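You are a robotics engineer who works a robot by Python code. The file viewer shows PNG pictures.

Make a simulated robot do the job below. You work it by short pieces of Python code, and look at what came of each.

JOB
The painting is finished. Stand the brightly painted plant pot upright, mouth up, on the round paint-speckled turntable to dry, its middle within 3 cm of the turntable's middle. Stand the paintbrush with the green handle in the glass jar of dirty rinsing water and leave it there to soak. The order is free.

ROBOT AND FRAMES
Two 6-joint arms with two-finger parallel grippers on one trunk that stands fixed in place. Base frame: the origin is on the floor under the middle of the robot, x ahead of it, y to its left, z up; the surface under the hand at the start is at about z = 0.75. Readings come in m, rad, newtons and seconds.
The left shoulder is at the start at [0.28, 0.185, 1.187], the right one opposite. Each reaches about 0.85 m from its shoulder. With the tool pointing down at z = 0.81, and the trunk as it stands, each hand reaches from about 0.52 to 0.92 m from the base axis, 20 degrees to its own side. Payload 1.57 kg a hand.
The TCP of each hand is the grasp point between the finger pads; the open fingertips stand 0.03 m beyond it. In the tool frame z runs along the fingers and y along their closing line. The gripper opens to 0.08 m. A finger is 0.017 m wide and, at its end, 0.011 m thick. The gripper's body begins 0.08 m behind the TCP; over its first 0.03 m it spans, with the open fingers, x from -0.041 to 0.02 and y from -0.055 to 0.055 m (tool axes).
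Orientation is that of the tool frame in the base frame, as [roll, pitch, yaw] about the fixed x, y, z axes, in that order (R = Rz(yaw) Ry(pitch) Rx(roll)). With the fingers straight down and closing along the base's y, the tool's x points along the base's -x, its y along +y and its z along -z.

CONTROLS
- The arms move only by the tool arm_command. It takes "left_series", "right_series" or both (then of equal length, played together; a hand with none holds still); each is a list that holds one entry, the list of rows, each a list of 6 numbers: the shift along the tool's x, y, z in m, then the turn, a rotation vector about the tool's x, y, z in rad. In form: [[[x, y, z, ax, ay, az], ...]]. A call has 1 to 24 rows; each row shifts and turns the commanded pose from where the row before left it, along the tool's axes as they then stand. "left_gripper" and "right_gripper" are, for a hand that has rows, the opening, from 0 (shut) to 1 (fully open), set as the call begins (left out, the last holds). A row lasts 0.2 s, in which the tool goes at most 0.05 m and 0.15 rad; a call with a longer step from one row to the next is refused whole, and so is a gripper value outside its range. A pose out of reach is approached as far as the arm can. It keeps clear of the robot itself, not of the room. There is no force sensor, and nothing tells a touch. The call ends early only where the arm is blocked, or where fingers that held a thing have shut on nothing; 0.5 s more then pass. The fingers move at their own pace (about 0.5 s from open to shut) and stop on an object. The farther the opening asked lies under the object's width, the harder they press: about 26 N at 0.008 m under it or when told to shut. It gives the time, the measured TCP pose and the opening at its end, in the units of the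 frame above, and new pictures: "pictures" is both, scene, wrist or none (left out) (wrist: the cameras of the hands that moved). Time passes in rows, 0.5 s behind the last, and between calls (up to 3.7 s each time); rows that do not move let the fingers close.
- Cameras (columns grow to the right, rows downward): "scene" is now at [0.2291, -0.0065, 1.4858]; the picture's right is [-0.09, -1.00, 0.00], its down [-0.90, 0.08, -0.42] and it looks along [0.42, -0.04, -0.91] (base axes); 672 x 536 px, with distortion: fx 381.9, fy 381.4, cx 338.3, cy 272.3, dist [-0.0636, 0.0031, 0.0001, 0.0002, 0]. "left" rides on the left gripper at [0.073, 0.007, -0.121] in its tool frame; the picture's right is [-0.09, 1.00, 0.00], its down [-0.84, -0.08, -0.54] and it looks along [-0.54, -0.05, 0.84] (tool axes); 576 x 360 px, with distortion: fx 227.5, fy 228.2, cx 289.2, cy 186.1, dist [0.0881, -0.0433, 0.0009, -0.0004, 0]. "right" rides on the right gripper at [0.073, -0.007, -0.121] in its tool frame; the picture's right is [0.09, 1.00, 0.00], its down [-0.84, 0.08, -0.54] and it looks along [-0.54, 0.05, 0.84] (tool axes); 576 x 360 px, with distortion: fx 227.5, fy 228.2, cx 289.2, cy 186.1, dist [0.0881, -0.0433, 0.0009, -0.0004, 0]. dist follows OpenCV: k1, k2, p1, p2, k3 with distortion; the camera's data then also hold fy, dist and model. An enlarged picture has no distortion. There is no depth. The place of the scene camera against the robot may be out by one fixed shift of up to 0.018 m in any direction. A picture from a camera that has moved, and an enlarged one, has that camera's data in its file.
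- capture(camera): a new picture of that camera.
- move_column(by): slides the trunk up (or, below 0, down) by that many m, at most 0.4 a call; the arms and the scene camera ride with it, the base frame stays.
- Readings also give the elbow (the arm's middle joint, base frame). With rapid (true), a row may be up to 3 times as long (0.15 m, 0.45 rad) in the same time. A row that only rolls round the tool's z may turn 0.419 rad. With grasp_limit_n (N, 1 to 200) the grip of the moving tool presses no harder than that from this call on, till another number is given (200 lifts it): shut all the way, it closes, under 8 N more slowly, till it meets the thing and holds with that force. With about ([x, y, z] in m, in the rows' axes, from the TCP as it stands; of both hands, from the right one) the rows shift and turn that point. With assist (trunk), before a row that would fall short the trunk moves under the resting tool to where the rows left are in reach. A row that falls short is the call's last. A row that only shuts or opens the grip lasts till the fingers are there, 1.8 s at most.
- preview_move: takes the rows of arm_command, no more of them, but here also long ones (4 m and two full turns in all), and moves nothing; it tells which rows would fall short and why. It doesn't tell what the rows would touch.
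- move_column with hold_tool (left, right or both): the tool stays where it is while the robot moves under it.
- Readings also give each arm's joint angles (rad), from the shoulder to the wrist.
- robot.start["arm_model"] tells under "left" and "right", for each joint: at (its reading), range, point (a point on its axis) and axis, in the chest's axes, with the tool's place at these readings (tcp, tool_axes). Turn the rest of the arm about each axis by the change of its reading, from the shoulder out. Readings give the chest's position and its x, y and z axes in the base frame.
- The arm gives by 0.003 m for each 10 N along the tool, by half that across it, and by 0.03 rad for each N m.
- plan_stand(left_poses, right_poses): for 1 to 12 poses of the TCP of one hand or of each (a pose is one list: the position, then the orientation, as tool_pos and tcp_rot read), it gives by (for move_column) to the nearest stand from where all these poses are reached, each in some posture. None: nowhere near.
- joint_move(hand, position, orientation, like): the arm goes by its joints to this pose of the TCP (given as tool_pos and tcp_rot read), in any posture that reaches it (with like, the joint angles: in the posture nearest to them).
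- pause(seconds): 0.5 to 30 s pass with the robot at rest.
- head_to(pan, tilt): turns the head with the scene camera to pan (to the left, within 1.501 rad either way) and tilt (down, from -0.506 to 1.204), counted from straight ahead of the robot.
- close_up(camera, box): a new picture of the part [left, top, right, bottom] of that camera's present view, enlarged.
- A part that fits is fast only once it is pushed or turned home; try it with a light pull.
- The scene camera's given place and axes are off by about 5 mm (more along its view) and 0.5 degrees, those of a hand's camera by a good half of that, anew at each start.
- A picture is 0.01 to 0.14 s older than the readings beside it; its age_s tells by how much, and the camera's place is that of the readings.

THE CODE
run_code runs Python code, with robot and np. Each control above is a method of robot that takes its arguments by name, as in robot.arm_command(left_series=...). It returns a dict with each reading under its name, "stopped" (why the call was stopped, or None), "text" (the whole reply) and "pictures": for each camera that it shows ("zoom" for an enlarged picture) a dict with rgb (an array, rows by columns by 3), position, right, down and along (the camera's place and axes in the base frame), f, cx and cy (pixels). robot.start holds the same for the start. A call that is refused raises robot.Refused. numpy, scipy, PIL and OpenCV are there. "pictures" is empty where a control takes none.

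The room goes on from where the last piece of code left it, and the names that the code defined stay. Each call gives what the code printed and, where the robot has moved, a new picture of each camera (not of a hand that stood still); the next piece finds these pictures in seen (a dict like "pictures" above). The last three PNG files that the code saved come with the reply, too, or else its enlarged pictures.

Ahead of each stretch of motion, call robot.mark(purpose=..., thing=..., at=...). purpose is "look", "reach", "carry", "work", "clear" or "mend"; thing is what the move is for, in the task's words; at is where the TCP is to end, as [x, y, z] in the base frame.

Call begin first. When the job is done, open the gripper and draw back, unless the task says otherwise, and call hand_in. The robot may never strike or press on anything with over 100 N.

Request:
begin()

```text
The code runs in /workdir/runs/start0.
clock: 0.0
left_tool_pos: [0.5798, 0.1829, 1.121]
left_tcp_rot: [3.141, 0.0, -3.141]
left_grip_width: 0.0801
left_joint angles: [-0.007, 0.07, 0.0, 2.229, 0.0, 0.843, 0.007]
left_elbow: [0.338, 0.1854, 1.5125]
right_tool_pos: [0.503, -0.3588, 1.1369]
right_tcp_rot: [3.141, 0.001, -3.142]
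right_grip_width: 0.0802
right_joint angles: [0.66, -0.009, 0.0, 2.251, 0.0, 0.897, -0.66]
right_elbow: [0.3069, -0.2063, 1.5167]
trunk travel left (down, up): [-0.782, 0.208]
chest position: [0.2805, 0.0002, 1.1869]
chest axes: [[1.0, 0.0, -0.0001], [0.0, 1.0, 0.0], [0.0001, 0.0, 1.0]]
head pan, tilt: [-0.094, 1.14]
at 0 s; pictures: scene, right, left
```

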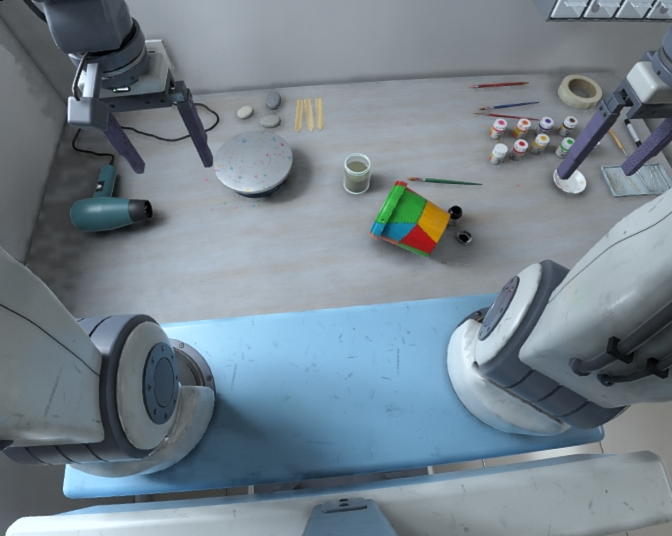

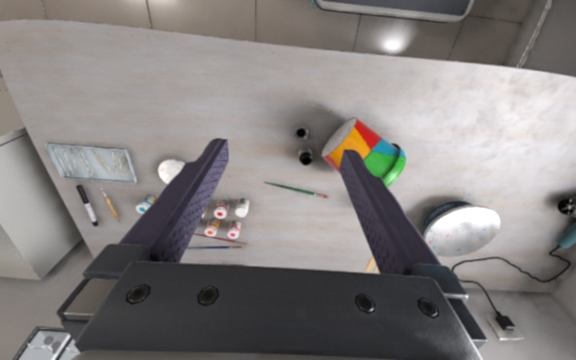

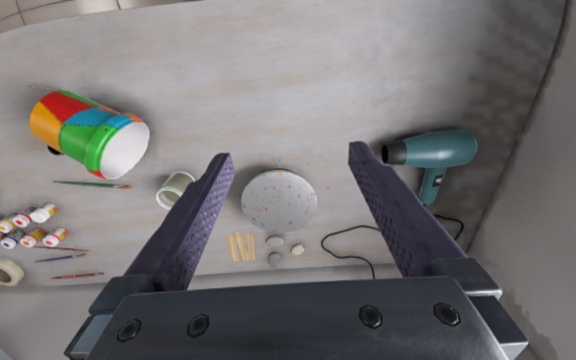

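```python
from PIL import Image
import cv2
print(robot.start.keys())
for k,v in robot.start['pictures'].items():
    print(k,{a:(b if a!='rgb' else b.shape) for a,b in v.items()})
print(robot.start['arm_model'])
S0=robot.start['pictures']
z1=robot.close_up(camera='scene',box=[340,140,510,280])
z2=robot.close_up(camera='left',box=[10,70,210,220])
z3=robot.close_up(camera='right',box=[250,100,420,220])
for z in (z1,z2,z3): print(z['text'],{a:(b if a!='rgb' else b.shape) for a,b in z['pictures']['zoom'].items()})
```

```text
dict_keys(['stopped', 'text', 'clock', 'left_tool_pos', 'left_tcp_rot', 'left_grip_width', 'left_joint angles', 'left_elbow', 'right_tool_pos', 'right_tcp_rot', 'right_grip_width', 'right_joint angles', 'right_elbow', 'trunk travel left (down, up)', 'chest position', 'chest axes', 'head pan, tilt', 'pictures', 'arm_model'])
scene {'position': array([ 0.2291, -0.0065,  1.4858]), 'right': array([-0.0933, -0.9956,  0.    ]), 'down': array([-0.9049,  0.0848, -0.4171]), 'along': array([ 0.4153, -0.0389, -0.9089]), 'f': 381.9, 'cx': 338.3, 'cy': 272.3, 'fy': 381.4, 'dist': array([-0.0636,  0.0031,  0.0001,  0.0002,  0.    ]), 'model': 'radial', 'age_s': 0.046, 'rgb': (536, 672, 3)}
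right {'position': array([ 0.4318, -0.3642,  1.2585]), 'right': array([-0.0914,  0.9959,  0.    ]), 'down': array([0.8368, 0.0768, 0.5421]), 'along': array([ 0.5398,  0.0496, -0.8404]), 'f': 227.5, 'cx': 289.2, 'cy': 186.1, 'fy': 228.2, 'dist': array([ 0.0881, -0.0433,  0.0009, -0.0004,  0.    ]), 'model': 'radial', 'age_s': 0.034, 'rgb': (360, 576, 3)}
left {'position': array([0.5064, 0.1887, 1.2411]), 'right': array([ 0.0933,  0.9956, -0.001 ]), 'down': array([ 0.8367, -0.0779,  0.5422]), 'along': array([ 0.5398, -0.0514, -0.8403]), 'f': 227.5, 'cx': 289.2, 'cy': 186.1, 'fy': 228.2, 'dist': array([ 0.0881, -0.0433,  0.0009, -0.0004,  0.    ]), 'model': 'radial', 'age_s': 0.027, 'rgb': (360, 576, 3)}
{'left': {'at': [-0.00681, 0.07034, 0.0, 2.22844, 0.0, 0.84282, 0.00681], 'range': [[-1.95477, 1.95477], [-0.31416, 2.70526], [0.0, 0.0], [0.03491, 2.56563], [-2.86234, 2.86234], [-2.00713, 2.00713], [-3.00197, 3.00197]], 'point': [[-0.0001, 0.185, -0.0999], [-0.0001, 0.185, 0.0001], [0.0068, 0.185, 0.0985], [0.0584, 0.1846, 0.3254], [0.1516, 0.184, 0.2899], [0.2995, 0.183, 0.158], [0.2995, 0.183, 0.088]], 'axis': [[-0.0001, 0.0, 1.0], [0.0068, 1.0, 0.0], [0.0, 0.0, 0.0], [0.0068, 1.0, 0.0], [-0.7465, 0.0051, 0.6653], [0.0068, 1.0, 0.0], [0.0, 0.0, 1.0]], 'slides': [False, False, False, False, False, False, False], 'tcp': [0.2995, 0.183, -0.067], 'tool_axes': [[-1.0, 0.0001, 0.0], [0.0001, 1.0, 0.0], [0.0, 0.0, -1.0]]}, 'right': {'at': [0.65973, -0.00855, 0.0, 2.25217, 0.0, 0.89797, -0.65956], 'range': [[-1.95477, 1.95477], [-0.31416, 2.70526], [0.0, 0.0], [0.03491, 2.56563], [-2.86234, 2.86234], [-2.00713, 2.00713], [-3.00197, 3.00197]], 'point': [[-0.0001, -0.185, -0.0999], [-0.0001, -0.185, 0.0001], [-0.0008, -0.1845, 0.0987], [0.0257, -0.205, 0.329], [0.1008, -0.2633, 0.2986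], [0.2233, -0.3582, 0.1752], [0.2233, -0.3582, 0.1052]], 'axis': [[0.0001, 0.0, -1.0], [0.6129, 0.7902, 0.0], [0.0, 0.0, 0.0], [0.6129, 0.7902, 0.0], [0.618, -0.4793, -0.6232], [0.6128, 0.7902, 0.0], [0.0, 0.0, -1.0]], 'slides': [False, False, False, False, False, False, False], 'tcp': [0.2233, -0.3582, -0.0498], 'tool_axes': [[-1.0, 0.0, 0.0], [0.0, 1.0, 0.0], [0.0, 0.0, -1.0]]}}
3.76 times; it has an f, cx and cy of its own {'position': array([ 0.2291, -0.0065,  1.4858]), 'right': array([-0.0933, -0.9956,  0.    ]), 'down': array([-0.9049,  0.0848, -0.4171]), 'along': array([ 0.4153, -0.0389, -0.9089]), 'f': 1434.5, 'cx': 3.5, 'cy': 508.3, 'age_s': 0.046, 'rgb': (538, 672, 3)}
2.45 times; it has an f, cx and cy of its own {'position': array([0.5064, 0.1887, 1.2411]), 'right': array([ 0.0933,  0.9956, -0.001 ]), 'down': array([ 0.8367, -0.0779,  0.5422]), 'along': array([ 0.5398, -0.0514, -0.8403]), 'f': 556.6, 'cx': 714.9, 'cy': 276.7, 'age_s': 0.027, 'rgb': (358, 576, 3)}
3.03 times; it has an f, cx and cy of its own {'position': array([ 0.4318, -0.3642,  1.2585]), 'right': array([-0.0914,  0.9959,  0.    ]), 'down': array([0.8368, 0.0768, 0.5421]), 'along': array([ 0.5398,  0.0496, -0.8404]), 'f': 689.0, 'cx': 153.5, 'cy': 256.5, 'age_s': 0.034, 'rgb': (358, 576, 3)}
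at 0 s; pictures: 002_zoom.png, 003_zoom.png, 004_zoom.png
```

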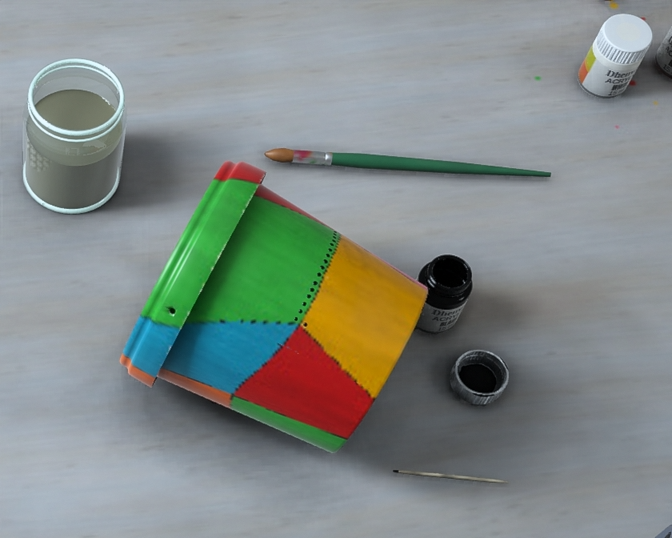

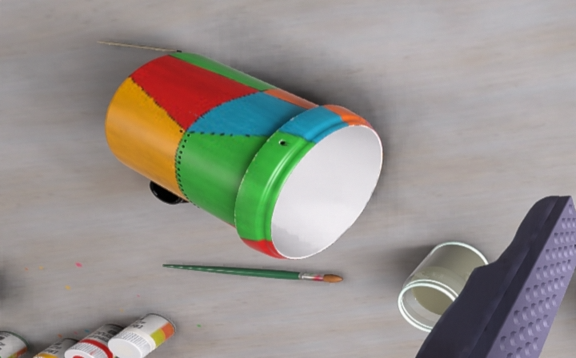

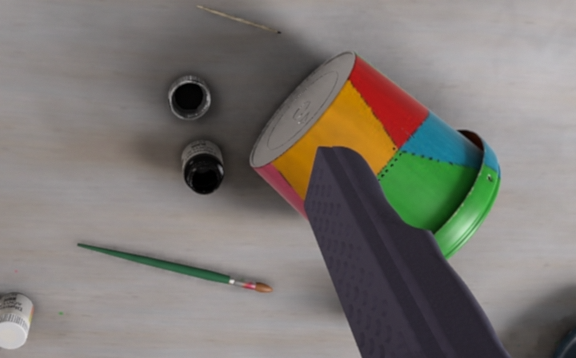

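```python
Z1,Z2,Z3=[z['pictures']['zoom'] for z in (z1,z2,z3)]
def ray(c,u,v):
    if 'dist' in c and c['dist'] is not None:
        K=np.array([[c['f'],0,c['cx']],[0,c.get('fy',c['f']),c['cy']],[0,0,1]])
        x,y=cv2.undistortPoints(np.array([[[u,v]]],float),K,np.array(c['dist']))[0,0]
    else:
        x,y=(u-c['cx'])/c['f'],(v-c['cy'])/c['f']
    d=c['along']+x*c['right']+y*c['down']
    return np.array(c['position']),d/np.linalg.norm(d)
def onz(c,u,v,z):
    p,d=ray(c,u,v); return p+d*(z-p[2])/d[2]
def tri(*obs):
    A=np.zeros((3,3));b=np.zeros(3);rs=[]
    for c,u,v in obs:
        p,d=ray(c,u,v);M=np.eye(3)-np.outer(d,d);A+=M;b+=M@p;rs.append((p,M))
    X=np.linalg.solve(A,b)
    return X,[float(np.linalg.norm(M@(X-p))) for p,M in rs]
def proj(c,P):
    P=np.atleast_2d(P)-c['position']
    X=np.stack([P@c['right'],P@c['down'],P@c['along']],1)
    K=np.array([[c['f'],0,c['cx']],[0,c.get('fy',c['f']),c['cy']],[0,0,1]])
    d=np.array(c['dist'],float) if c.get('dist') is not None else np.zeros(5)
    return cv2.projectPoints(X,np.zeros(3),np.zeros(3),K,d)[0][:,0]
np.set_printoptions(precision=4,suppress=True)
print('brush end',tri((Z1,551,175),(Z2,164,265),(Z3,77,244)))
print('brush tip',tri((Z1,265,154),(Z2,343,279),(Z3,273,290)))
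print('ferrule',tri((Z1,332,159),(Z2,299,275),(Z3,230,281)))
print('pick tip',tri((Z1,394,471),(Z2,181,51),(Z3,281,33)))
print('pick end',tri((Z1,507,483),(Z2,97,41),(Z3,197,6)))
print('dot',tri((Z1,171,311),(Z2,283,143),(Z3,490,178)))
print('junction',tri((Z1,302,323),(Z2,186,131),(Z3,399,149)))
print('LR only')
for a,b in [((164,265),(77,244)),((343,279),(273,290)),((181,51),(281,33)),((283,143),(490,178)),((186,131),(399,149))]:
    X,e=tri((Z2,*a),(Z3,*b));print(X,e,proj(Z1,X))
Z4=robot.close_up(camera='scene',box=[200,110,390,220])['pictures']['zoom']
Z5=robot.close_up(camera='left',box=[210,150,350,250])['pictures']['zoom']
Z6=robot.close_up(camera='right',box=[400,180,530,280])['pictures']['zoom']
```

```text
brush end (array([ 0.7517, -0.3998,  0.7578]), [0.005346798796012918, 0.0009721138517971336, 0.004403746722818467])
brush tip (array([ 0.7837, -0.2241,  0.759 ]), [0.004929079639742193, 0.0003998366284453878, 0.004542955829490629])
ferrule (array([ 0.774 , -0.2644,  0.7621]), [0.00467452977261936, 0.0012380124214675554, 0.0034706606211510763])
pick tip (array([ 0.5592, -0.2595,  0.7564]), [0.005205883442172147, 0.002407211141609021, 0.0033010555954514887])
pick end (array([ 0.5456, -0.3216,  0.7574]), [0.0050941966461352396, 0.002408523145651312, 0.0032214554919819294])
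dot (array([ 0.6125, -0.1291,  0.8595]), [0.00478849152788733, 0.0013041452441618555, 0.0036297449427821486])
junction (array([ 0.5983, -0.1936,  0.8594]), [0.0055211851005983175, 0.002088253951470608, 0.00377451605425761])
LR only
[ 0.7502 -0.4013  0.7553] [0.0015650336260952789, 0.001565033626095632] [[555.1538 187.5575]]
[ 0.7822 -0.2248  0.7569] [0.0020163128212010387, 0.002016312821201577] [[267.3914 165.954 ]]
[ 0.5572 -0.2603  0.7531] [0.0003504781693380955, 0.0003504781693379449] [[395.7773 485.6594]]
[ 0.6108 -0.1296  0.8572] [0.0010546706804445917, 0.0010546706804447047] [[173.3037 325.4299]]
[ 0.5964 -0.1937  0.8567] [0.0009115624873811762, 0.0009115624873814808] [[301.6782 339.9938]]
at 0 s; pictures: 005_zoom.png, 006_zoom.png, 007_zoom.png
```

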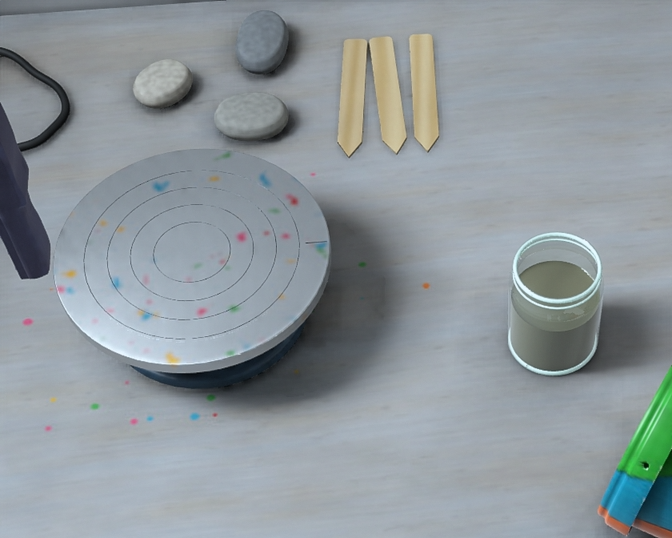

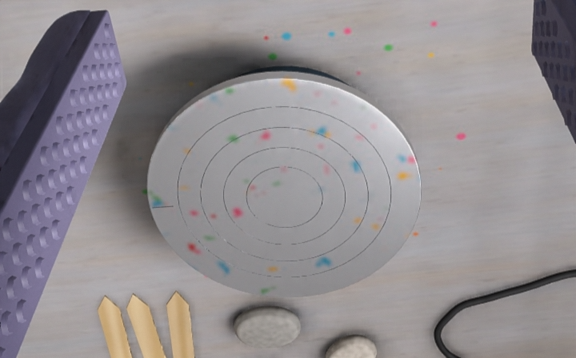

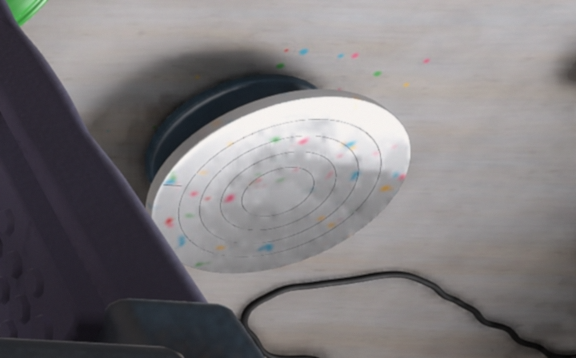

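```python
from scipy.optimize import least_squares
from scipy.spatial.transform import Rotation as Rot
corr={'bend':[(Z1,551,175),(Z2,164,265),(Z3,77,244)],'btip':[(Z1,265,154),(Z2,343,279),(Z3,273,290)],'ferr':[(Z1,332,159),(Z2,299,275),(Z3,230,281)],
'ptip':[(Z1,394,471),(Z2,181,51),(Z3,281,33)],'pend':[(Z1,507,483),(Z2,97,41),(Z3,197,6)],'dot':[(Z1,171,311),(Z2,283,143),(Z3,490,178)],'junc':[(Z1,302,323),(Z2,186,131),(Z3,399,149)],
't1':[(Z4,195,416),(Z5,287,36),(Z6,304,51)],'t2':[(Z4,211,397),(Z5,273,57),(Z6,280,66)],'t3':[(Z4,95,406),(Z5,388,47),(Z6,378,73)],'t4':[(Z4,48,428),(Z5,434,23),(Z6,427,61)],'t5':[(Z4,134,421),(Z5,348,31),(Z6,355,55)],
'u1':[(Z4,241,237),(Z5,238,212),(Z6,229,198)],'u2':[(Z4,160,186),(Z5,324,262),(Z6,266,247)],'u3':[(Z4,293,200),(Z5,193,248),(Z6,169,221)],'u4':[(Z4,202,311),(Z5,266,135),(Z6,303,141)],'uc':[(Z4,192,251),(Z5,284.5,198),(Z6,277,192)]}
def adj(c,p):
    # p: in camera axes
    c=dict(c);B=np.stack([c['right'],c['down'],c['along']],1)
    c['position']=c['position']+B@p[:3];B2=B@Rot.from_rotvec(p[3:]).as_matrix()
    c['right'],c['down'],c['along']=B2.T;return c
names=list(corr);X0=np.array([tri(*corr[n])[0] for n in names])
sig=np.array([[.011]*3+[.007]*3,[.003]*3+[.005]*3,[.003]*3+[.005]*3])
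def res(x):
    P=x[:18].reshape(3,6);X=x[18:].reshape(-1,3);r=list((P/sig).ravel())
    for n,Xi in zip(names,X):
        for i,(c,u,v) in enumerate(corr[n]): r+=list((proj(adj(c,P[i]),Xi)[0]-[u,v])/1.0)
    tz=[Xi[2] for n,Xi in zip(names,X) if n[0]=='t']+[Xi[2]-.001 for n,Xi in zip(names,X) if n[0]=='p']
    r+=list((np.array(tz)-np.mean(tz))/.0005)+[(np.mean(tz)-.75)/.005]
    return np.array(r)
s=least_squares(res,np.r_[np.zeros(18),X0.ravel()],x_scale=.01)
CP=s.x[:18].reshape(3,6);print(CP,s.cost)
PT=dict(zip(names,s.x[18:].reshape(-1,3)))
for n in names:print(n,PT[n])
A1,A2,A3,A4,A5,A6=[adj(c,CP[i%3]) for i,c in enumerate([Z1,Z2,Z3,Z4,Z5,Z6])]
Z7=robot.close_up(camera='scene',box=[355,170,467,270])['pictures']['zoom']
Z8=robot.close_up(camera='left',box=[20,85,170,185])['pictures']['zoom']
Z9=robot.close_up(camera='left',box=[130,160,226,220])['pictures']['zoom']
```

```text
[[-0.0061  0.0067 -0.0036 -0.0005  0.0032  0.0029]
 [-0.0003 -0.0009  0.0028  0.0012  0.0029 -0.0018]
 [-0.0001  0.0011 -0.0021 -0.0026  0.0037  0.0025]] 8.4669229514653
bend [ 0.7529 -0.3994  0.7529]
btip [ 0.7837 -0.2217  0.7566]
ferr [ 0.7743 -0.2623  0.7591]
ptip [ 0.5587 -0.2574  0.7522]
pend [ 0.5452 -0.3203  0.7523]
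dot [ 0.6118 -0.1258  0.8576]
junc [ 0.5981 -0.1909  0.8567]
t1 [0.7443 0.1449 0.7512]
t2 [0.7588 0.1339 0.7512]
t3 [0.7585 0.2108 0.7513]
t4 [0.7441 0.2412 0.7513]
t5 [0.7443 0.185  0.7512]
u1 [0.8448 0.1028 0.8052]
u2 [0.8938 0.1562 0.8054]
u3 [0.8723 0.0676 0.8059]
u4 [0.7853 0.129  0.806 ]
uc [0.8353 0.1351 0.8059]
at 0 s; pictures: 008_zoom.png, 009_zoom.png, 010_zoom.png
```

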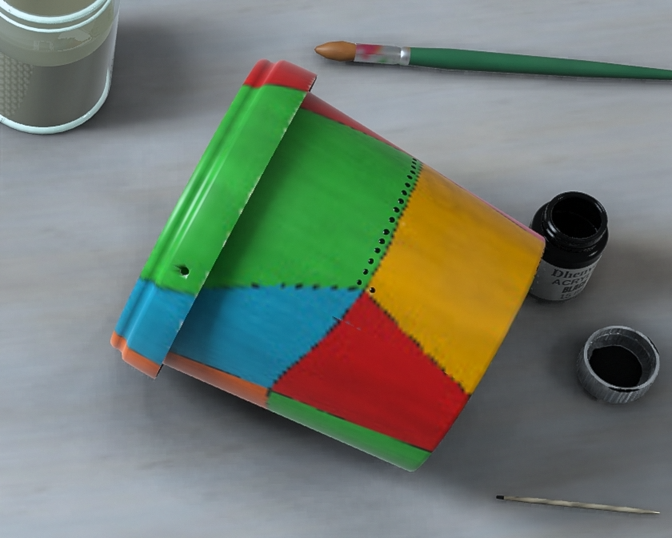

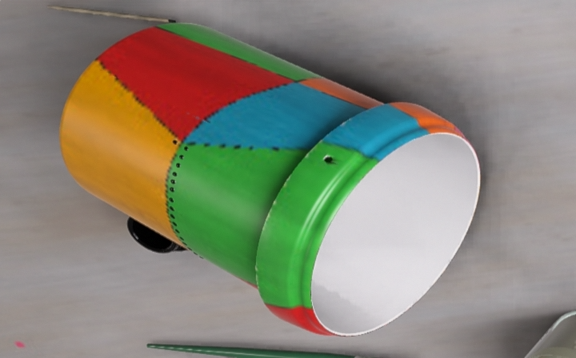

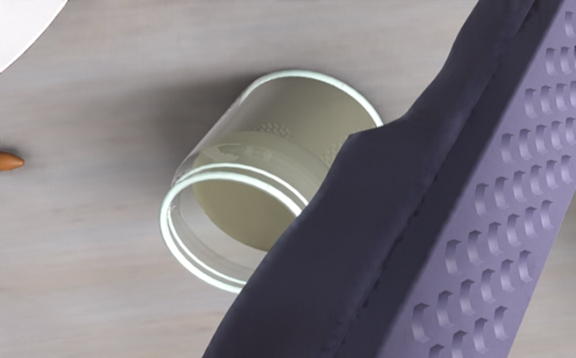

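```python
A7=adj(Z7,CP[0]);A8=adj(Z8,CP[1]);A9=adj(Z9,CP[1])
def circ(c,n,r,N=720):
    n=n/np.linalg.norm(n);a=np.cross(n,[0,0,1.]) if abs(n[2])<.9 else np.cross(n,[1.,0,0]);a/=np.linalg.norm(a);b=np.cross(a,n)
    t=np.linspace(0,2*np.pi,N);return c+r*(np.outer(np.cos(t),a)+np.outer(np.sin(t),b))
def cd(cam,C,pts):
    q=proj(cam,C);out=[]
    a=q[:-1];d=q[1:]-a
    for p in pts:
        t=np.clip(((p-a)*d).sum(1)/(d*d).sum(1),0,1);out.append(np.linalg.norm(a+d*t[:,None]-p,axis=1).min())
    return out
mouth=[(A8,[(445,133),(470,143),(480,175),(472,220),(445,265),(410,303),(375,328),(345,335),(320,322),(311,290),(317,250),(335,212),(365,172),(400,146)]),(A7,[(262,60),(245,84),(200,160),(165,228),(140,280),(113,335)])]
base=[(A3,[(352,53),(355,62),(345,90),(320,122),(290,150),(260,166),(250,160),(258,135),(280,102),(310,72),(335,56)]),(A7,[(545,238),(520,305),(470,395),(432,452),(415,470)]),(A8,[(155,28),(120,38),(95,60),(70,95),(61,135),(70,175)])]
coll=[(A7,[(316,75),(305,97),(270,160),(235,225),(200,288),(175,340),(158,376)]),(A8,[(385,104),(345,119),(310,148),(280,190),(262,235),(257,280),(265,305)])]
def axis(az,el):return np.array([np.cos(az)*np.cos(el),np.sin(az)*np.cos(el),np.sin(el)])
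def pc(x):
    c=x[:3];n=axis(x[3],x[4]);return circ(c,n,x[5]),circ(c-n*x[6],n,x[7]),circ(c-n*x[8],n,x[9])
def rp(x):
    r=[]
    for C,o in zip(pc(x),(mouth,base,coll)):
        for cam,p in o:r+=cd(cam,C,np.array(p,float))
    return r
sp=least_squares(rp,[.655,-.13,.815,1.15,.15,.06,.12,.045,.02,.065],x_scale=.01);print(sp.x,np.round(sp.fun,1))
POT=sp.x;n=axis(*POT[3:5]);print(n,POT[:3]-n*POT[6],[C[:,2].min() for C in pc(POT)])
def draw(cam,curves,name,sc=1.5):
    im=cv2.resize(cam['rgb'],None,fx=sc,fy=sc,interpolation=cv2.INTER_CUBIC).copy()
    for C in curves:
        q=(proj(cam,C)+.5)*sc-.5
        if len(q)==1: cv2.drawMarker(im,tuple(int(round(v)) for v in q[0]),(255,0,255),cv2.MARKER_CROSS,12,1)
        else: cv2.polylines(im,[np.round(q).astype(np.int32)],False,(255,0,255),1)
    Image.fromarray(im).save(name)
jm=[(A1,[(76,60),(108,70),(124,97),(112,126),(78,137),(42,125),(28,97),(42,71)]),(A9,[(215,171),(180,181),(161,215),(175,255),(210,282),(235,291),(260,180),(295,203)])]
jb=[(A1,[(24,180),(38,202),(72,213),(104,203),(119,182)]),(A9,[(255,82),(290,70),(330,77),(365,98),(381,120)])]
def jc(x):return circ(x[:3],np.array([0,0,1.]),x[3]),circ(np.array([x[0],x[1],.7535]),np.array([0,0,1.]),x[4])
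def rj(x):
    r=[]
    for C,o in zip(jc(x),(jm,jb)):
        for cam,p in o:r+=cd(cam,C,np.array(p,float))
    return r
sj=least_squares(rj,[.79,-.1,.83,.027,.03],x_scale=.01);print('jar',sj.x,np.round(sj.fun,1))
print('bottle top',tri((A1,450,271),(A3,204,177)),'lid',tri((A1,480,374),(A3,189,99)))
draw(A7,pc(POT),'a.png');draw(A8,pc(POT),'b.png')
Z10=robot.close_up(camera='right',box=[350,125,440,195])['pictures']['zoom'];Image.fromarray(Z10['rgb']).save('c.png')
```

```text
[ 0.6656 -0.1391  0.8196  0.9918  0.1307  0.0614  0.1269  0.0507  0.0218
  0.0666] [2.2 0.4 1.2 2.2 0.9 2.2 0.9 0.5 0.7 0.3 1.4 1.4 1.7 0.8 0.3 0.4 1.2 0.5
 0.4 1.6 2.  0.3 2.7 2.1 0.8 1.3 0.8 2.3 3.4 2.3 0.1 0.5 0.3 0.4 0.  0.5
 2.1 1.9 0.3 0.5 1.5 0.9 1.3 0.5 0.5 0.5 1.1 0.5 0.8 1.6 1.3 1.9 0.7 0.9
 0.6 0.3]
[0.5425 0.8299 0.1303] [ 0.5967 -0.2444  0.803 ] [np.float64(0.7586568867653786), np.float64(0.7528133286886944), np.float64(0.7506683432448075)]
jar [ 0.783  -0.0987  0.8246  0.0282  0.0302] [0.8 1.  1.  1.5 1.5 1.4 0.5 0.6 0.4 0.3 0.7 1.1 0.7 0.4 0.7 0.8 0.1 0.5
 0.2 0.  0.5 0.3 0.4 0.6 0.4 0.1]
bottle top (array([ 0.6615, -0.3026,  0.7922]), [0.00174653239659278, 0.0017465323965926835]) lid (array([ 0.6124, -0.3184,  0.7587]), [0.00041746354049561135, 0.00041746354049585415])
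at 0 s; pictures: a.png, b.png, c.png
```

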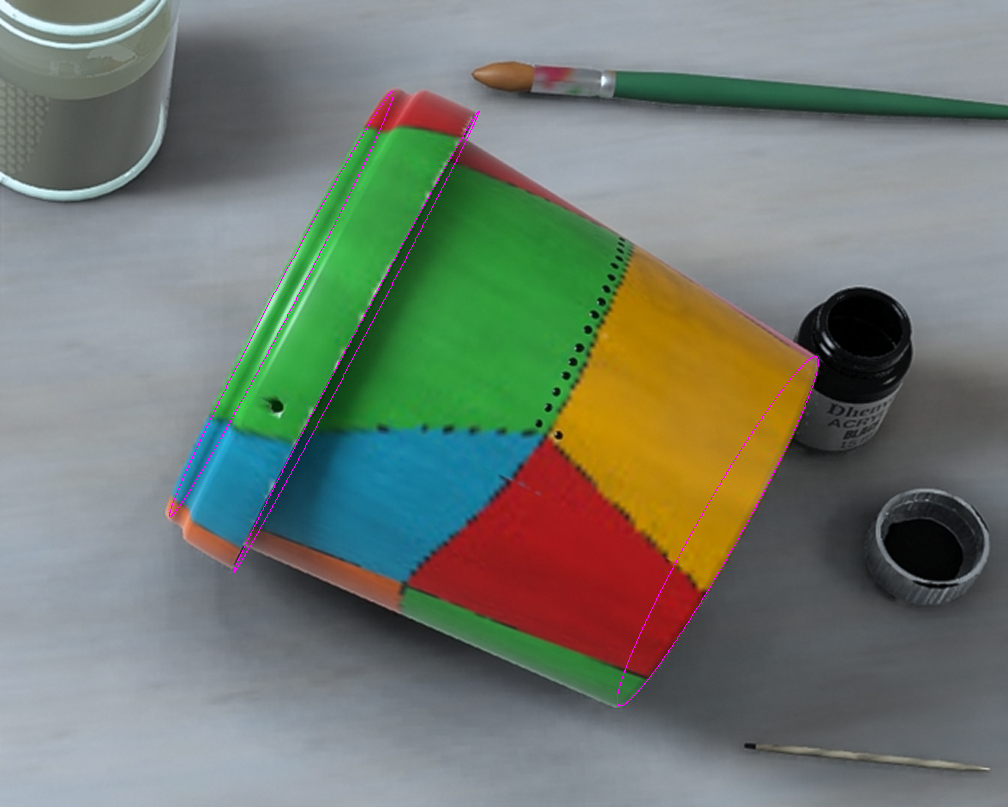

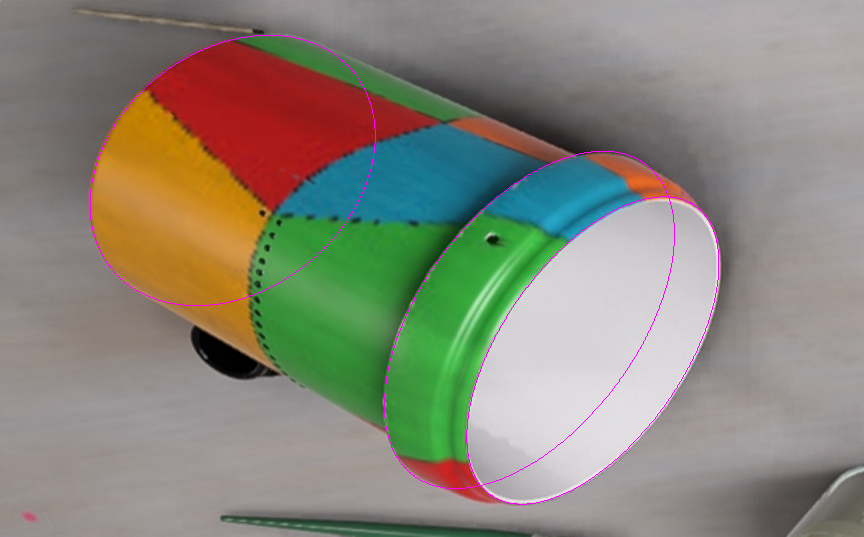

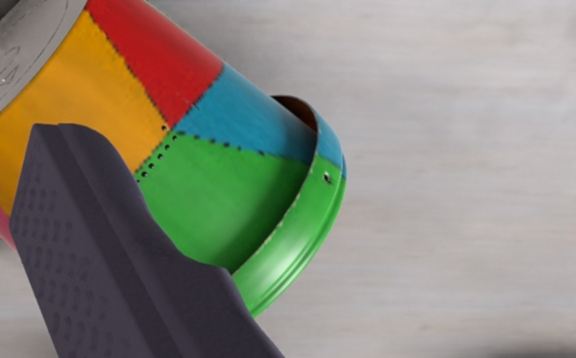

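```python
from scipy.spatial.transform import Slerp
from scipy.interpolate import CubicSpline, PchipInterpolator
AM=robot.start['arm_model'];CH=np.array(robot.start['chest position'])
def fk(h,q,ch=None,full=False):
    m=AM[h];R=np.eye(3);t=np.zeros(3);pts=[]
    for i in range(7):
        a=np.array(m['axis'][i]);p=np.array(m['point'][i]);pts.append(R@p+t)
        if np.linalg.norm(a)<.5:continue
        Ri=Rot.from_rotvec(a/np.linalg.norm(a)*(q[i]-m['at'][i])).as_matrix()
        t=t+R@(p-Ri@p);R=R@Ri
    ch=CH if ch is None else ch
    o=(R@np.array(m['tcp'])+t+ch,R@np.array(m['tool_axes']).T)
    return o+(np.array(pts)+ch,) if full else o
def ik(h,p,R,q0):
    idx=[0,1,3,4,5,6]
    def f(x):
        q=np.zeros(7);q[idx]=x;pp,RR=fk(h,q)
        return np.r_[pp-p,.3*Rot.from_matrix(RR@R.T).as_rotvec(),1e-4*(x-np.array(q0)[idx])]
    s=least_squares(f,np.array(q0)[idx]);q=np.zeros(7);q[idx]=s.x;return q,np.linalg.norm(s.fun[:6])
def unit(v):return np.array(v,float)/np.linalg.norm(v)
def frame(z,y):
    z=unit(z);y=unit(y-z*(z@y));return np.stack([np.cross(y,z),y,z],1)
def pose(r,h):return np.array(r[h+'_tool_pos']),Rot.from_euler('xyz',r[h+'_tcp_rot']).as_matrix()
def rows_of(start,path):
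    p,R=start;out=[]
    for p2,R2 in path:
        out.append([float(v) for v in np.r_[R.T@(p2-p),Rot.from_matrix(R.T@R2).as_rotvec()]]);p,R=p2,R2
    return out
def ss(t):t=np.clip(t,0,1);return t*t*(3-2*t)
def ease(t,a=.25):
    t=float(np.clip(t,0,1));v=1/(1-a)
    return v*t*t/(2*a) if t<a else (1-v*(1-t)**2/(2*a) if t>1-a else v*(t-a/2))
def rint(Ra,Rb,t):return Ra@Rot.from_rotvec(t*Rot.from_matrix(Ra.T@Rb).as_rotvec()).as_matrix()
def bez(P,t):
    P=[np.array(p,float) for p in P]
    while len(P)>1:P=[a*(1-t)+b*t for a,b in zip(P[:-1],P[1:])]
    return P[0]
def check(h,start,path,q,show=True):
    rw=np.array(rows_of(start,path));print('max step',np.linalg.norm(rw[:,:3],axis=1).max(),np.linalg.norm(rw[:,3:],axis=1).max())
    for i,(p,R) in enumerate(path):
        q,e=ik(h,p,R,q)
        if show and (i%2==1 or i==len(path)-1):print(i,np.round(p,3),np.round(q,2),round(e,4))
    return q
UP=np.array([0,0,1.])
CMD={h:fk(h,AM[h]['at']) for h in('left','right')}
CMD={h:(p,Rot.from_matrix(R).as_matrix()) for h,(p,R) in CMD.items()}
def potgrasp(POT,a):
    n=axis(*POT[3:5]);s_=unit(np.cross(UP,n));u=np.cross(n,s_)
    z=-n*np.cos(a)-u*np.sin(a);R=frame(z,s_)
    return POT[:3]+s_*.061-n*.014-z*.011,R,np.stack([-u,s_,n],1)
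for a,psi in [(40,57),(40,20),(50,20)]:
    print('---',a,psi)
    G,RG,RP=potgrasp(POT,np.radians(a));pre=G-RG[:,2]*.085
    p0,R0=CMD['left'];N=14
    path=[(bez([p0,pre-RG[:,2]*.10,pre],ease((i+1)/N)),rint(R0,RG,ease((i+1)/N))) for i in range(N)]
    q=check('left',CMD['left'],path+[(G,RG)],AM['left']['at'])
    RPf=Rot.from_euler('z',psi,degrees=True).as_matrix();D=RPf@RP.T
    Gf=PT['uc']+UP*POT[6]+D@(G-POT[:3]);RF=D@RG;N=22
    path=[(bez([G,G+UP*.2,Gf+UP*.12+[-.1,-.05,0],Gf+UP*.03],ease((i+1)/N)),rint(RG,RF,ease((i-1)/(N-2)))) for i in range(N)]
    check('left',(G,RG),path,q)
```

```text
--- 40 57
max step 0.08500000000000006 0.11618220260949454
1 [0.59  0.163 1.103] [-0.06  0.15  0.    2.19  0.03  0.83  0.09] 0.0
3 [0.616 0.108 1.056] [-0.15  0.38  0.    2.06  0.15  0.83  0.24] 0.0
5 [0.638 0.051 1.006] [-0.22  0.62  0.    1.89  0.32  0.86  0.36] 0.0
7 [0.65  0.005 0.962] [-0.25  0.81  0.    1.74  0.5   0.9   0.44] 0.0
9 [ 0.652 -0.033  0.924] [-0.26  0.97  0.    1.65  0.69  0.93  0.5 ] 0.0
11 [ 0.646 -0.057  0.897] [-0.27  1.07  0.    1.62  0.85  0.94  0.51] 0.0
13 [ 0.642 -0.063  0.889] [-0.27  1.1   0.    1.62  0.92  0.95  0.51] 0.0
14 [ 0.611 -0.111  0.826] [-0.39  1.25  0.    1.58  1.08  0.85  0.42] 0.0
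max step 0.02794247993982001 0.09600737510491575
1 [ 0.611 -0.111  0.839] [-0.39  1.21  0.    1.6   1.08  0.85  0.43] 0.0
3 [ 0.613 -0.106  0.875] [-0.39  1.1   0.    1.68  1.03  0.84  0.49] 0.0
5 [ 0.619 -0.088  0.924] [-0.39  0.92  0.    1.78  0.88  0.79  0.64] 0.0
7 [ 0.631 -0.056  0.965] [-0.4   0.75  0.    1.84  0.62  0.73  0.88] 0.0
9 [ 0.648 -0.015  0.992] [-0.39  0.65  0.    1.87  0.33  0.69  1.12] 0.0
11 [0.67  0.03  1.006] [-0.37  0.6   0.    1.89  0.03  0.66  1.34] 0.0
13 [0.695 0.075 1.007] [-0.35  0.6   0.    1.89 -0.28  0.63  1.57] 0.0
15 [0.725 0.116 0.997] [-0.33  0.65  0.    1.88 -0.64  0.61  1.85] 0.0
17 [0.755 0.145 0.978] [-0.32  0.76  0.    1.84 -0.98  0.65  2.15] 0.0
19 [0.774 0.159 0.963] [-0.33  0.85  0.    1.79 -1.17  0.7   2.33] 0.0
21 [0.78  0.162 0.957] [-0.33  0.88  0.    1.77 -1.22  0.72  2.38] 0.0
--- 40 20
max step 0.08500000000000006 0.11618220260949454
1 [0.59  0.163 1.103] [-0.06  0.15  0.    2.19  0.03  0.83  0.09] 0.0
3 [0.616 0.108 1.056] [-0.15  0.38  0.    2.06  0.15  0.83  0.24] 0.0
5 [0.638 0.051 1.006] [-0.22  0.62  0.    1.89  0.32  0.86  0.36] 0.0
7 [0.65  0.005 0.962] [-0.25  0.81  0.    1.74  0.5   0.9   0.44] 0.0
9 [ 0.652 -0.033  0.924] [-0.26  0.97  0.    1.65  0.69  0.93  0.5 ] 0.0
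11 [ 0.646 -0.057  0.897] [-0.27  1.07  0.    1.62  0.85  0.94  0.51] 0.0
13 [ 0.642 -0.063  0.889] [-0.27  1.1   0.    1.62  0.92  0.95  0.51] 0.0
14 [ 0.611 -0.111  0.826] [-0.39  1.25  0.    1.58  1.08  0.85  0.42] 0.0
max step 0.029359851565867127 0.10355107711089391
1 [ 0.611 -0.111  0.839] [-0.39  1.21  0.    1.6   1.08  0.85  0.43] 0.0
3 [ 0.613 -0.106  0.875] [-0.39  1.1   0.    1.68  1.02  0.84  0.47] 0.0
5 [ 0.622 -0.085  0.924] [-0.38  0.92  0.    1.77  0.88  0.79  0.56] 0.0
7 [ 0.637 -0.049  0.965] [-0.37  0.76  0.    1.84  0.66  0.72  0.67] 0.0
9 [ 0.659 -0.004  0.992] [-0.33  0.64  0.    1.89  0.41  0.65  0.75] 0.0
11 [0.686 0.046 1.006] [-0.28  0.57  0.    1.94  0.17  0.55  0.81] 0.0
13 [0.716 0.096 1.007] [-0.23  0.56  0.    1.97 -0.12  0.41  0.92] 0.0
15 [0.75  0.14  0.997] [-0.17  0.6   0.    2.   -0.69  0.25  1.32] 0.0
17 [0.781 0.172 0.978] [-0.13  0.69  0.    2.01 -1.81  0.24  2.3 ] 0.0
19 [0.801 0.186 0.963] [-0.12  0.77  0.    2.   -2.25  0.36  2.68] 0.0
21 [0.808 0.19  0.957] [-0.11  0.8   0.    1.99 -2.34  0.41  2.74] 0.0
--- 50 20
max step 0.08500000000000003 0.10770614817334648
1 [0.589 0.161 1.105] [-0.07  0.14  0.    2.2   0.02  0.83  0.1 ] 0.0
3 [0.611 0.1   1.064] [-0.19  0.34  0.    2.09  0.13  0.8   0.31] 0.0
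5 [0.63  0.039 1.018] [-0.28  0.55  0.    1.94  0.28  0.8   0.47] 0.0
7 [ 0.64  -0.01   0.976] [-0.33  0.73  0.    1.82  0.44  0.8   0.57] 0.0
9 [ 0.643 -0.047  0.937] [-0.35  0.87  0.    1.74  0.62  0.8   0.63] 0.0
11 [ 0.638 -0.069  0.908] [-0.36  0.96  0.    1.71  0.79  0.78  0.64] 0.0
13 [ 0.635 -0.074  0.899] [-0.36  0.99  0.    1.71  0.85  0.77  0.63] 0.0
14 [ 0.61  -0.112  0.827] [-0.46  1.17  0.    1.65  1.02  0.68  0.52] 0.0
max step 0.029385187384620287 0.10355107711089397
1 [ 0.61  -0.112  0.84 ] [-0.46  1.14  0.    1.67  1.01  0.68  0.54] 0.0
3 [ 0.612 -0.107  0.876] [-0.46  1.02  0.    1.74  0.94  0.67  0.61] 0.0
5 [ 0.621 -0.087  0.925] [-0.46  0.86  0.    1.82  0.75  0.64  0.73] 0.0
7 [ 0.636 -0.051  0.965] [-0.45  0.7   0.    1.9   0.48  0.57  0.89] 0.0
9 [ 0.658 -0.005  0.992] [-0.42  0.59  0.    1.97  0.17  0.5   1.04] 0.0
11 [0.685 0.045 1.005] [-0.37  0.54  0.    2.03 -0.18  0.4   1.21] 0.0
13 [0.715 0.095 1.006] [-0.3   0.54  0.    2.08 -0.76  0.29  1.61] 0.0
15 [0.749 0.14  0.996] [-0.23  0.6   0.    2.12 -1.72  0.29  2.4 ] 0.0
17 [0.78  0.172 0.977] [-0.18  0.72  0.    2.11 -2.31  0.48  2.86] 0.0
19 [0.8   0.186 0.962] [-0.16  0.81  0.    2.09 -2.49  0.63  2.96] 0.0
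21 [0.806 0.19  0.956] [-0.15  0.85  0.    2.07 -2.53  0.69  2.98] 0.0
at 0 s; pictures: none, as the robot has not moved
```

```python
LAST={}
def go(h,path,grip=None,pictures='both',**kw):
    args={h+'_series':[rows_of(CMD[h],path)]}
    if grip is not None:args[h+'_gripper']=grip
    if pictures:args['pictures']=pictures
    r=robot.arm_command(**args,**kw);CMD[h]=path[-1];LAST['r']=r
    p,R=pose(r,h)
    print('stopped',r['stopped'],'pos',p,'err',p-path[-1][0],'rot err',Rot.from_matrix(R@path[-1][1].T).as_rotvec(),'grip',r[h+'_grip_width'],'q',r[h+'_joint angles'],'chest',r['chest position'])
    return r
G,RG,RP=potgrasp(POT,np.radians(40));pre=G-RG[:,2]*.075
p0,R0=CMD['left'];N=14
path=[(bez([p0,pre-RG[:,2]*.10,pre],ease((i+1)/N)),rint(R0,RG,ease((i+1)/N))) for i in range(N)]
robot.mark(purpose='reach',thing='brightly painted plant pot',at=[float(v) for v in G])
r=go('left',path,grip=.55)
L1=adj(r['pictures']['left'],CP[1])
def fing(p,R,w):
    return [np.array([p+R@np.array([x,sg*w/2,z]) for x,z in[(-.0085,-.03),(-.0085,.03),(.0085,.03),(.0085,-.03)]]) for sg in(-1,1)]
draw(L1,list(pc(POT))+fing(*CMD['left'],r['left_grip_width'])+[G[None]],'a.png',2)
```

```text
stopped None pos [ 0.6394 -0.0698  0.8814] err [ 0.0007 -0.0011  0.0003] rot err [-0.004  -0.0023 -0.0005] grip 0.044 q [-0.279, 1.114, 0.0, 1.618, 0.937, 0.932, 0.489] chest [0.2805, 0.0002, 1.1869]
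at 3 s; pictures: scene, left, a.png
```

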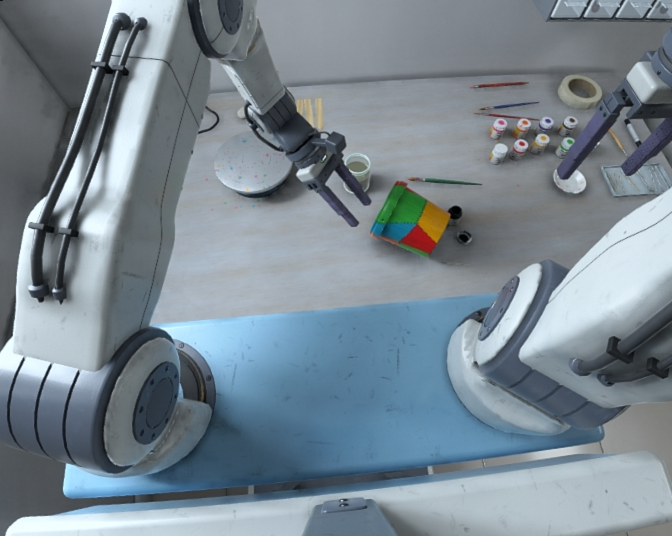

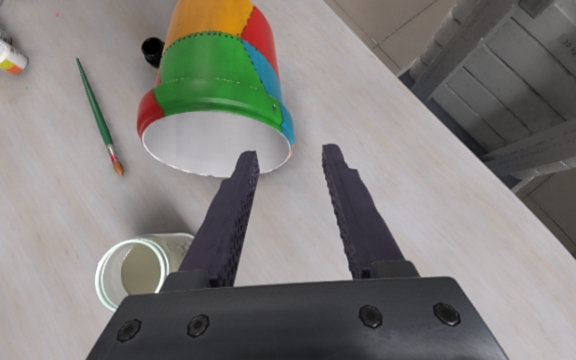

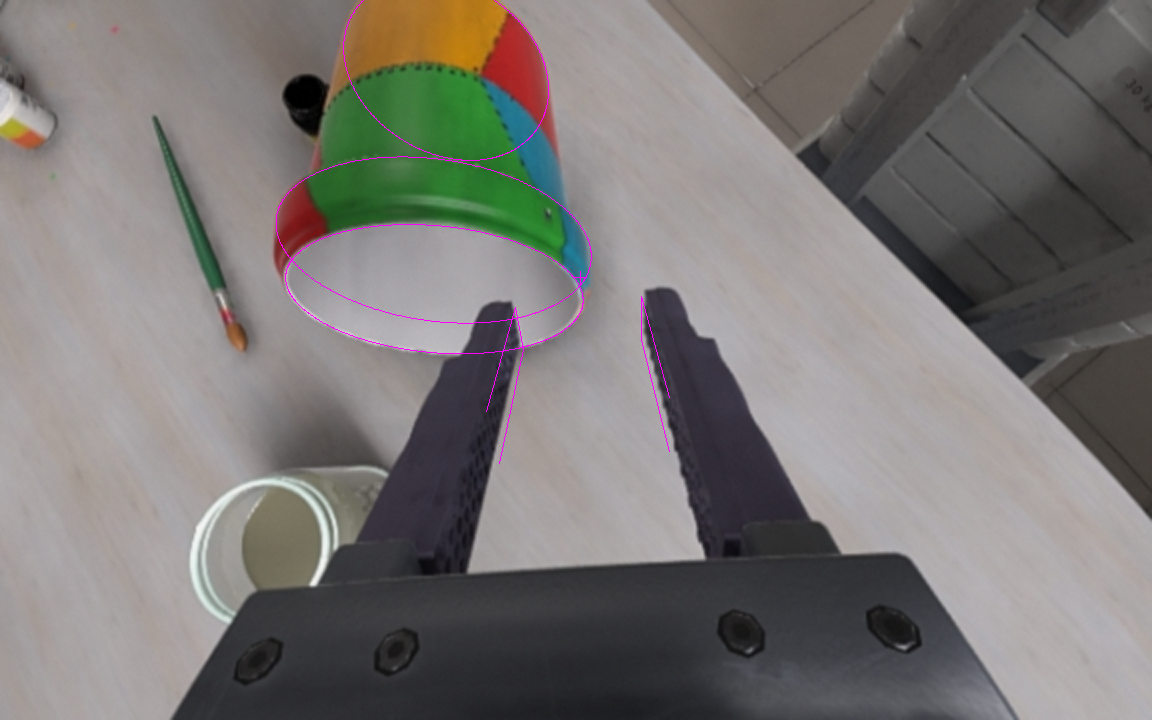

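```python
LB=adj(robot.close_up(camera='left',box=[30,50,170,185])['pictures']['zoom'],CP[1])
print('jar in L1',np.round(cd(L1,jc(sj.x)[0],np.array([(95.5,277),(135,238.5),(168,268),(106,302)],float)),1))
print(proj(L1,[PT['bend'],PT['btip']])*2)
path=[(pre+(G-pre)*ease((i+1)/6),RG) for i in range(6)]
r=go('left',path)
L2=adj(r['pictures']['left'],CP[1])
draw(L2,list(pc(POT))+fing(*CMD['left'],r['left_grip_width'])+[G[None]],'a.png',2)
draw(LB,[PT['bend'][None],PT['btip'][None]],'b.png',2)
```

```text
jar in L1 [0.8 0.  2.9 1.7]
[[154.5852 117.2641]
 [243.358  351.1262]]
stopped None pos [ 0.6101 -0.1113  0.8261] err [-0.0009 -0.0001  0.0002] rot err [-0.0015 -0.0022 -0.0028] grip 0.044 q [-0.387, 1.248, 0.0, 1.58, 1.087, 0.85, 0.412] chest [0.2805, 0.0001, 1.1869]
at 5 s; pictures: scene, left, a.png, b.png
```

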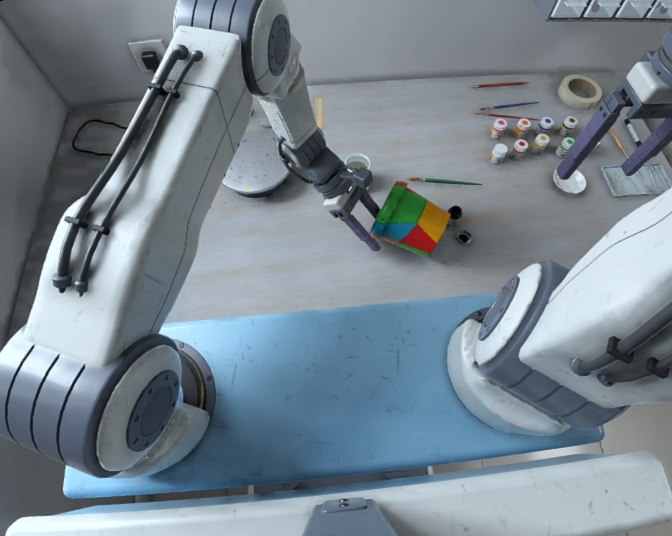

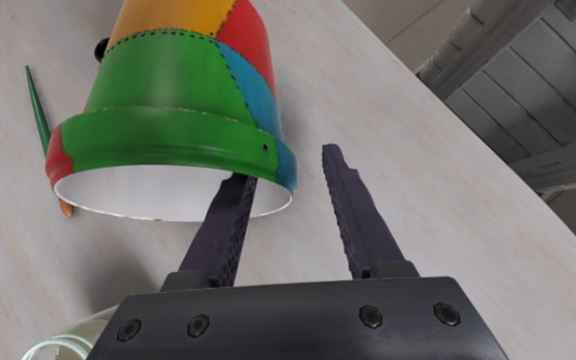

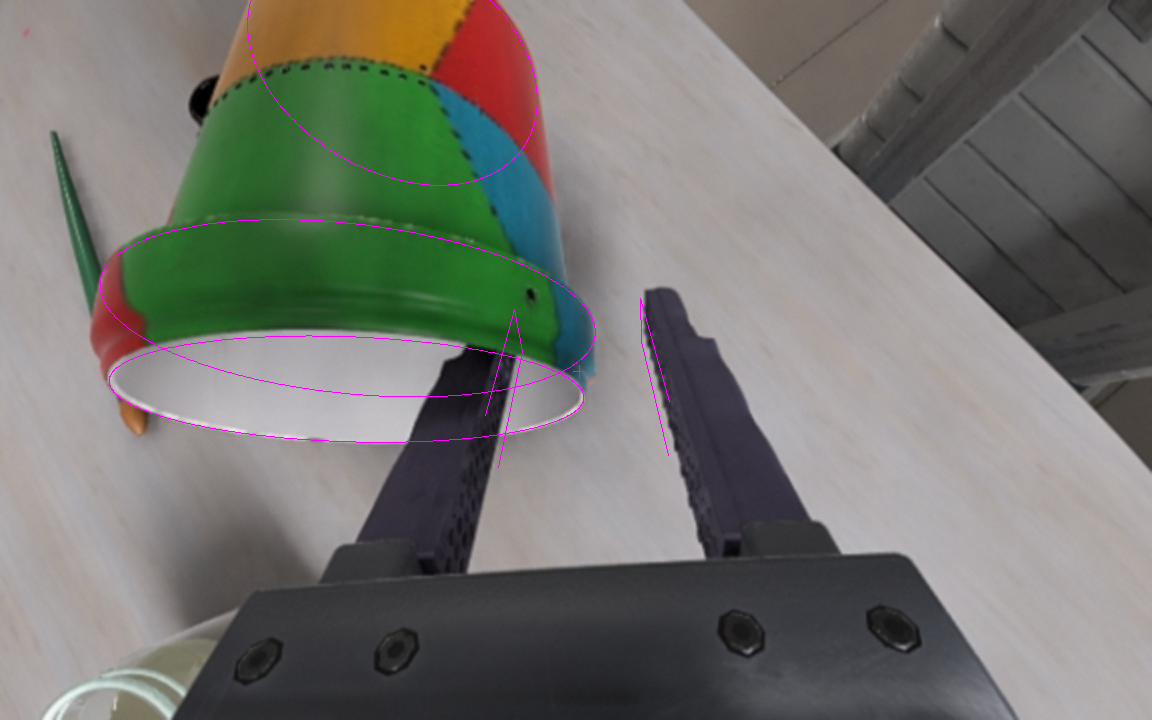

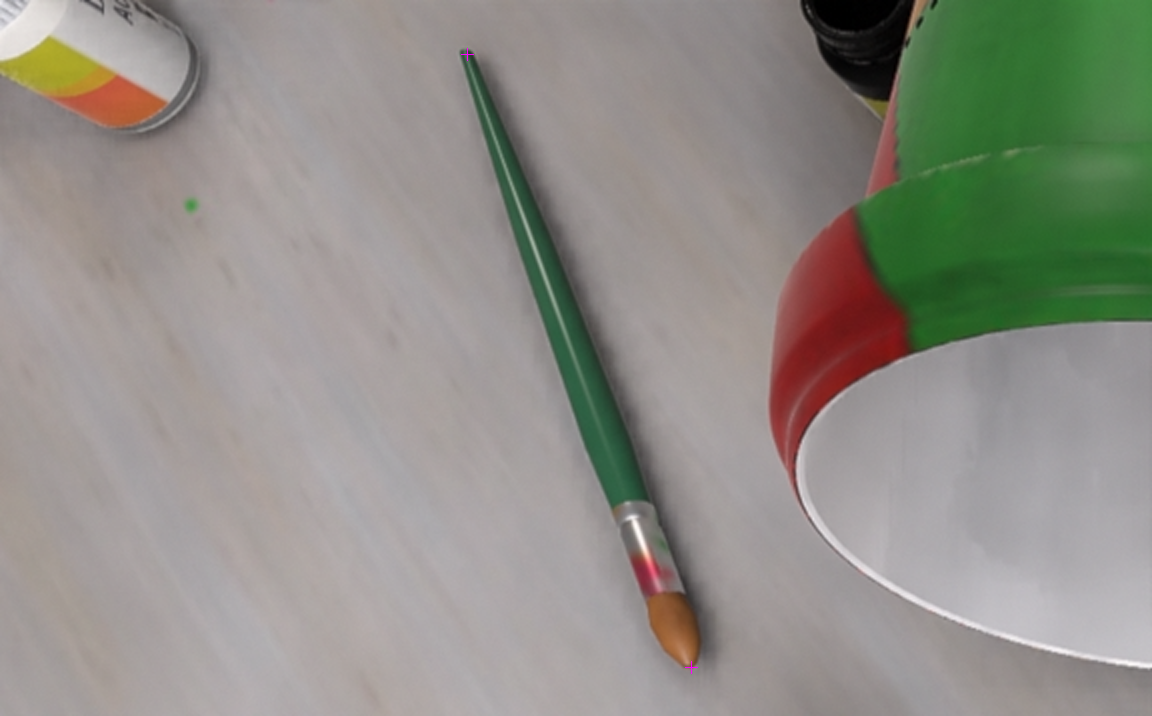

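```python
r=go('left',[(G,RG)],grip=0,grasp_limit_n=25)
L3=adj(r['pictures']['left'],CP[1])
draw(L3,list(pc(POT))+fing(*CMD['left'],r['left_grip_width'])+[G[None]],'a.png',2)
```

```text
stopped None pos [ 0.6101 -0.1116  0.8256] err [-0.0009 -0.0004 -0.0003] rot err [-0.0015 -0.0022  0.0002] grip 0.0111 q [-0.389, 1.25, 0.0, 1.578, 1.087, 0.848, 0.414] chest [0.2805, 0.0001, 1.1869]
at 6 s; pictures: scene, left, a.png
```

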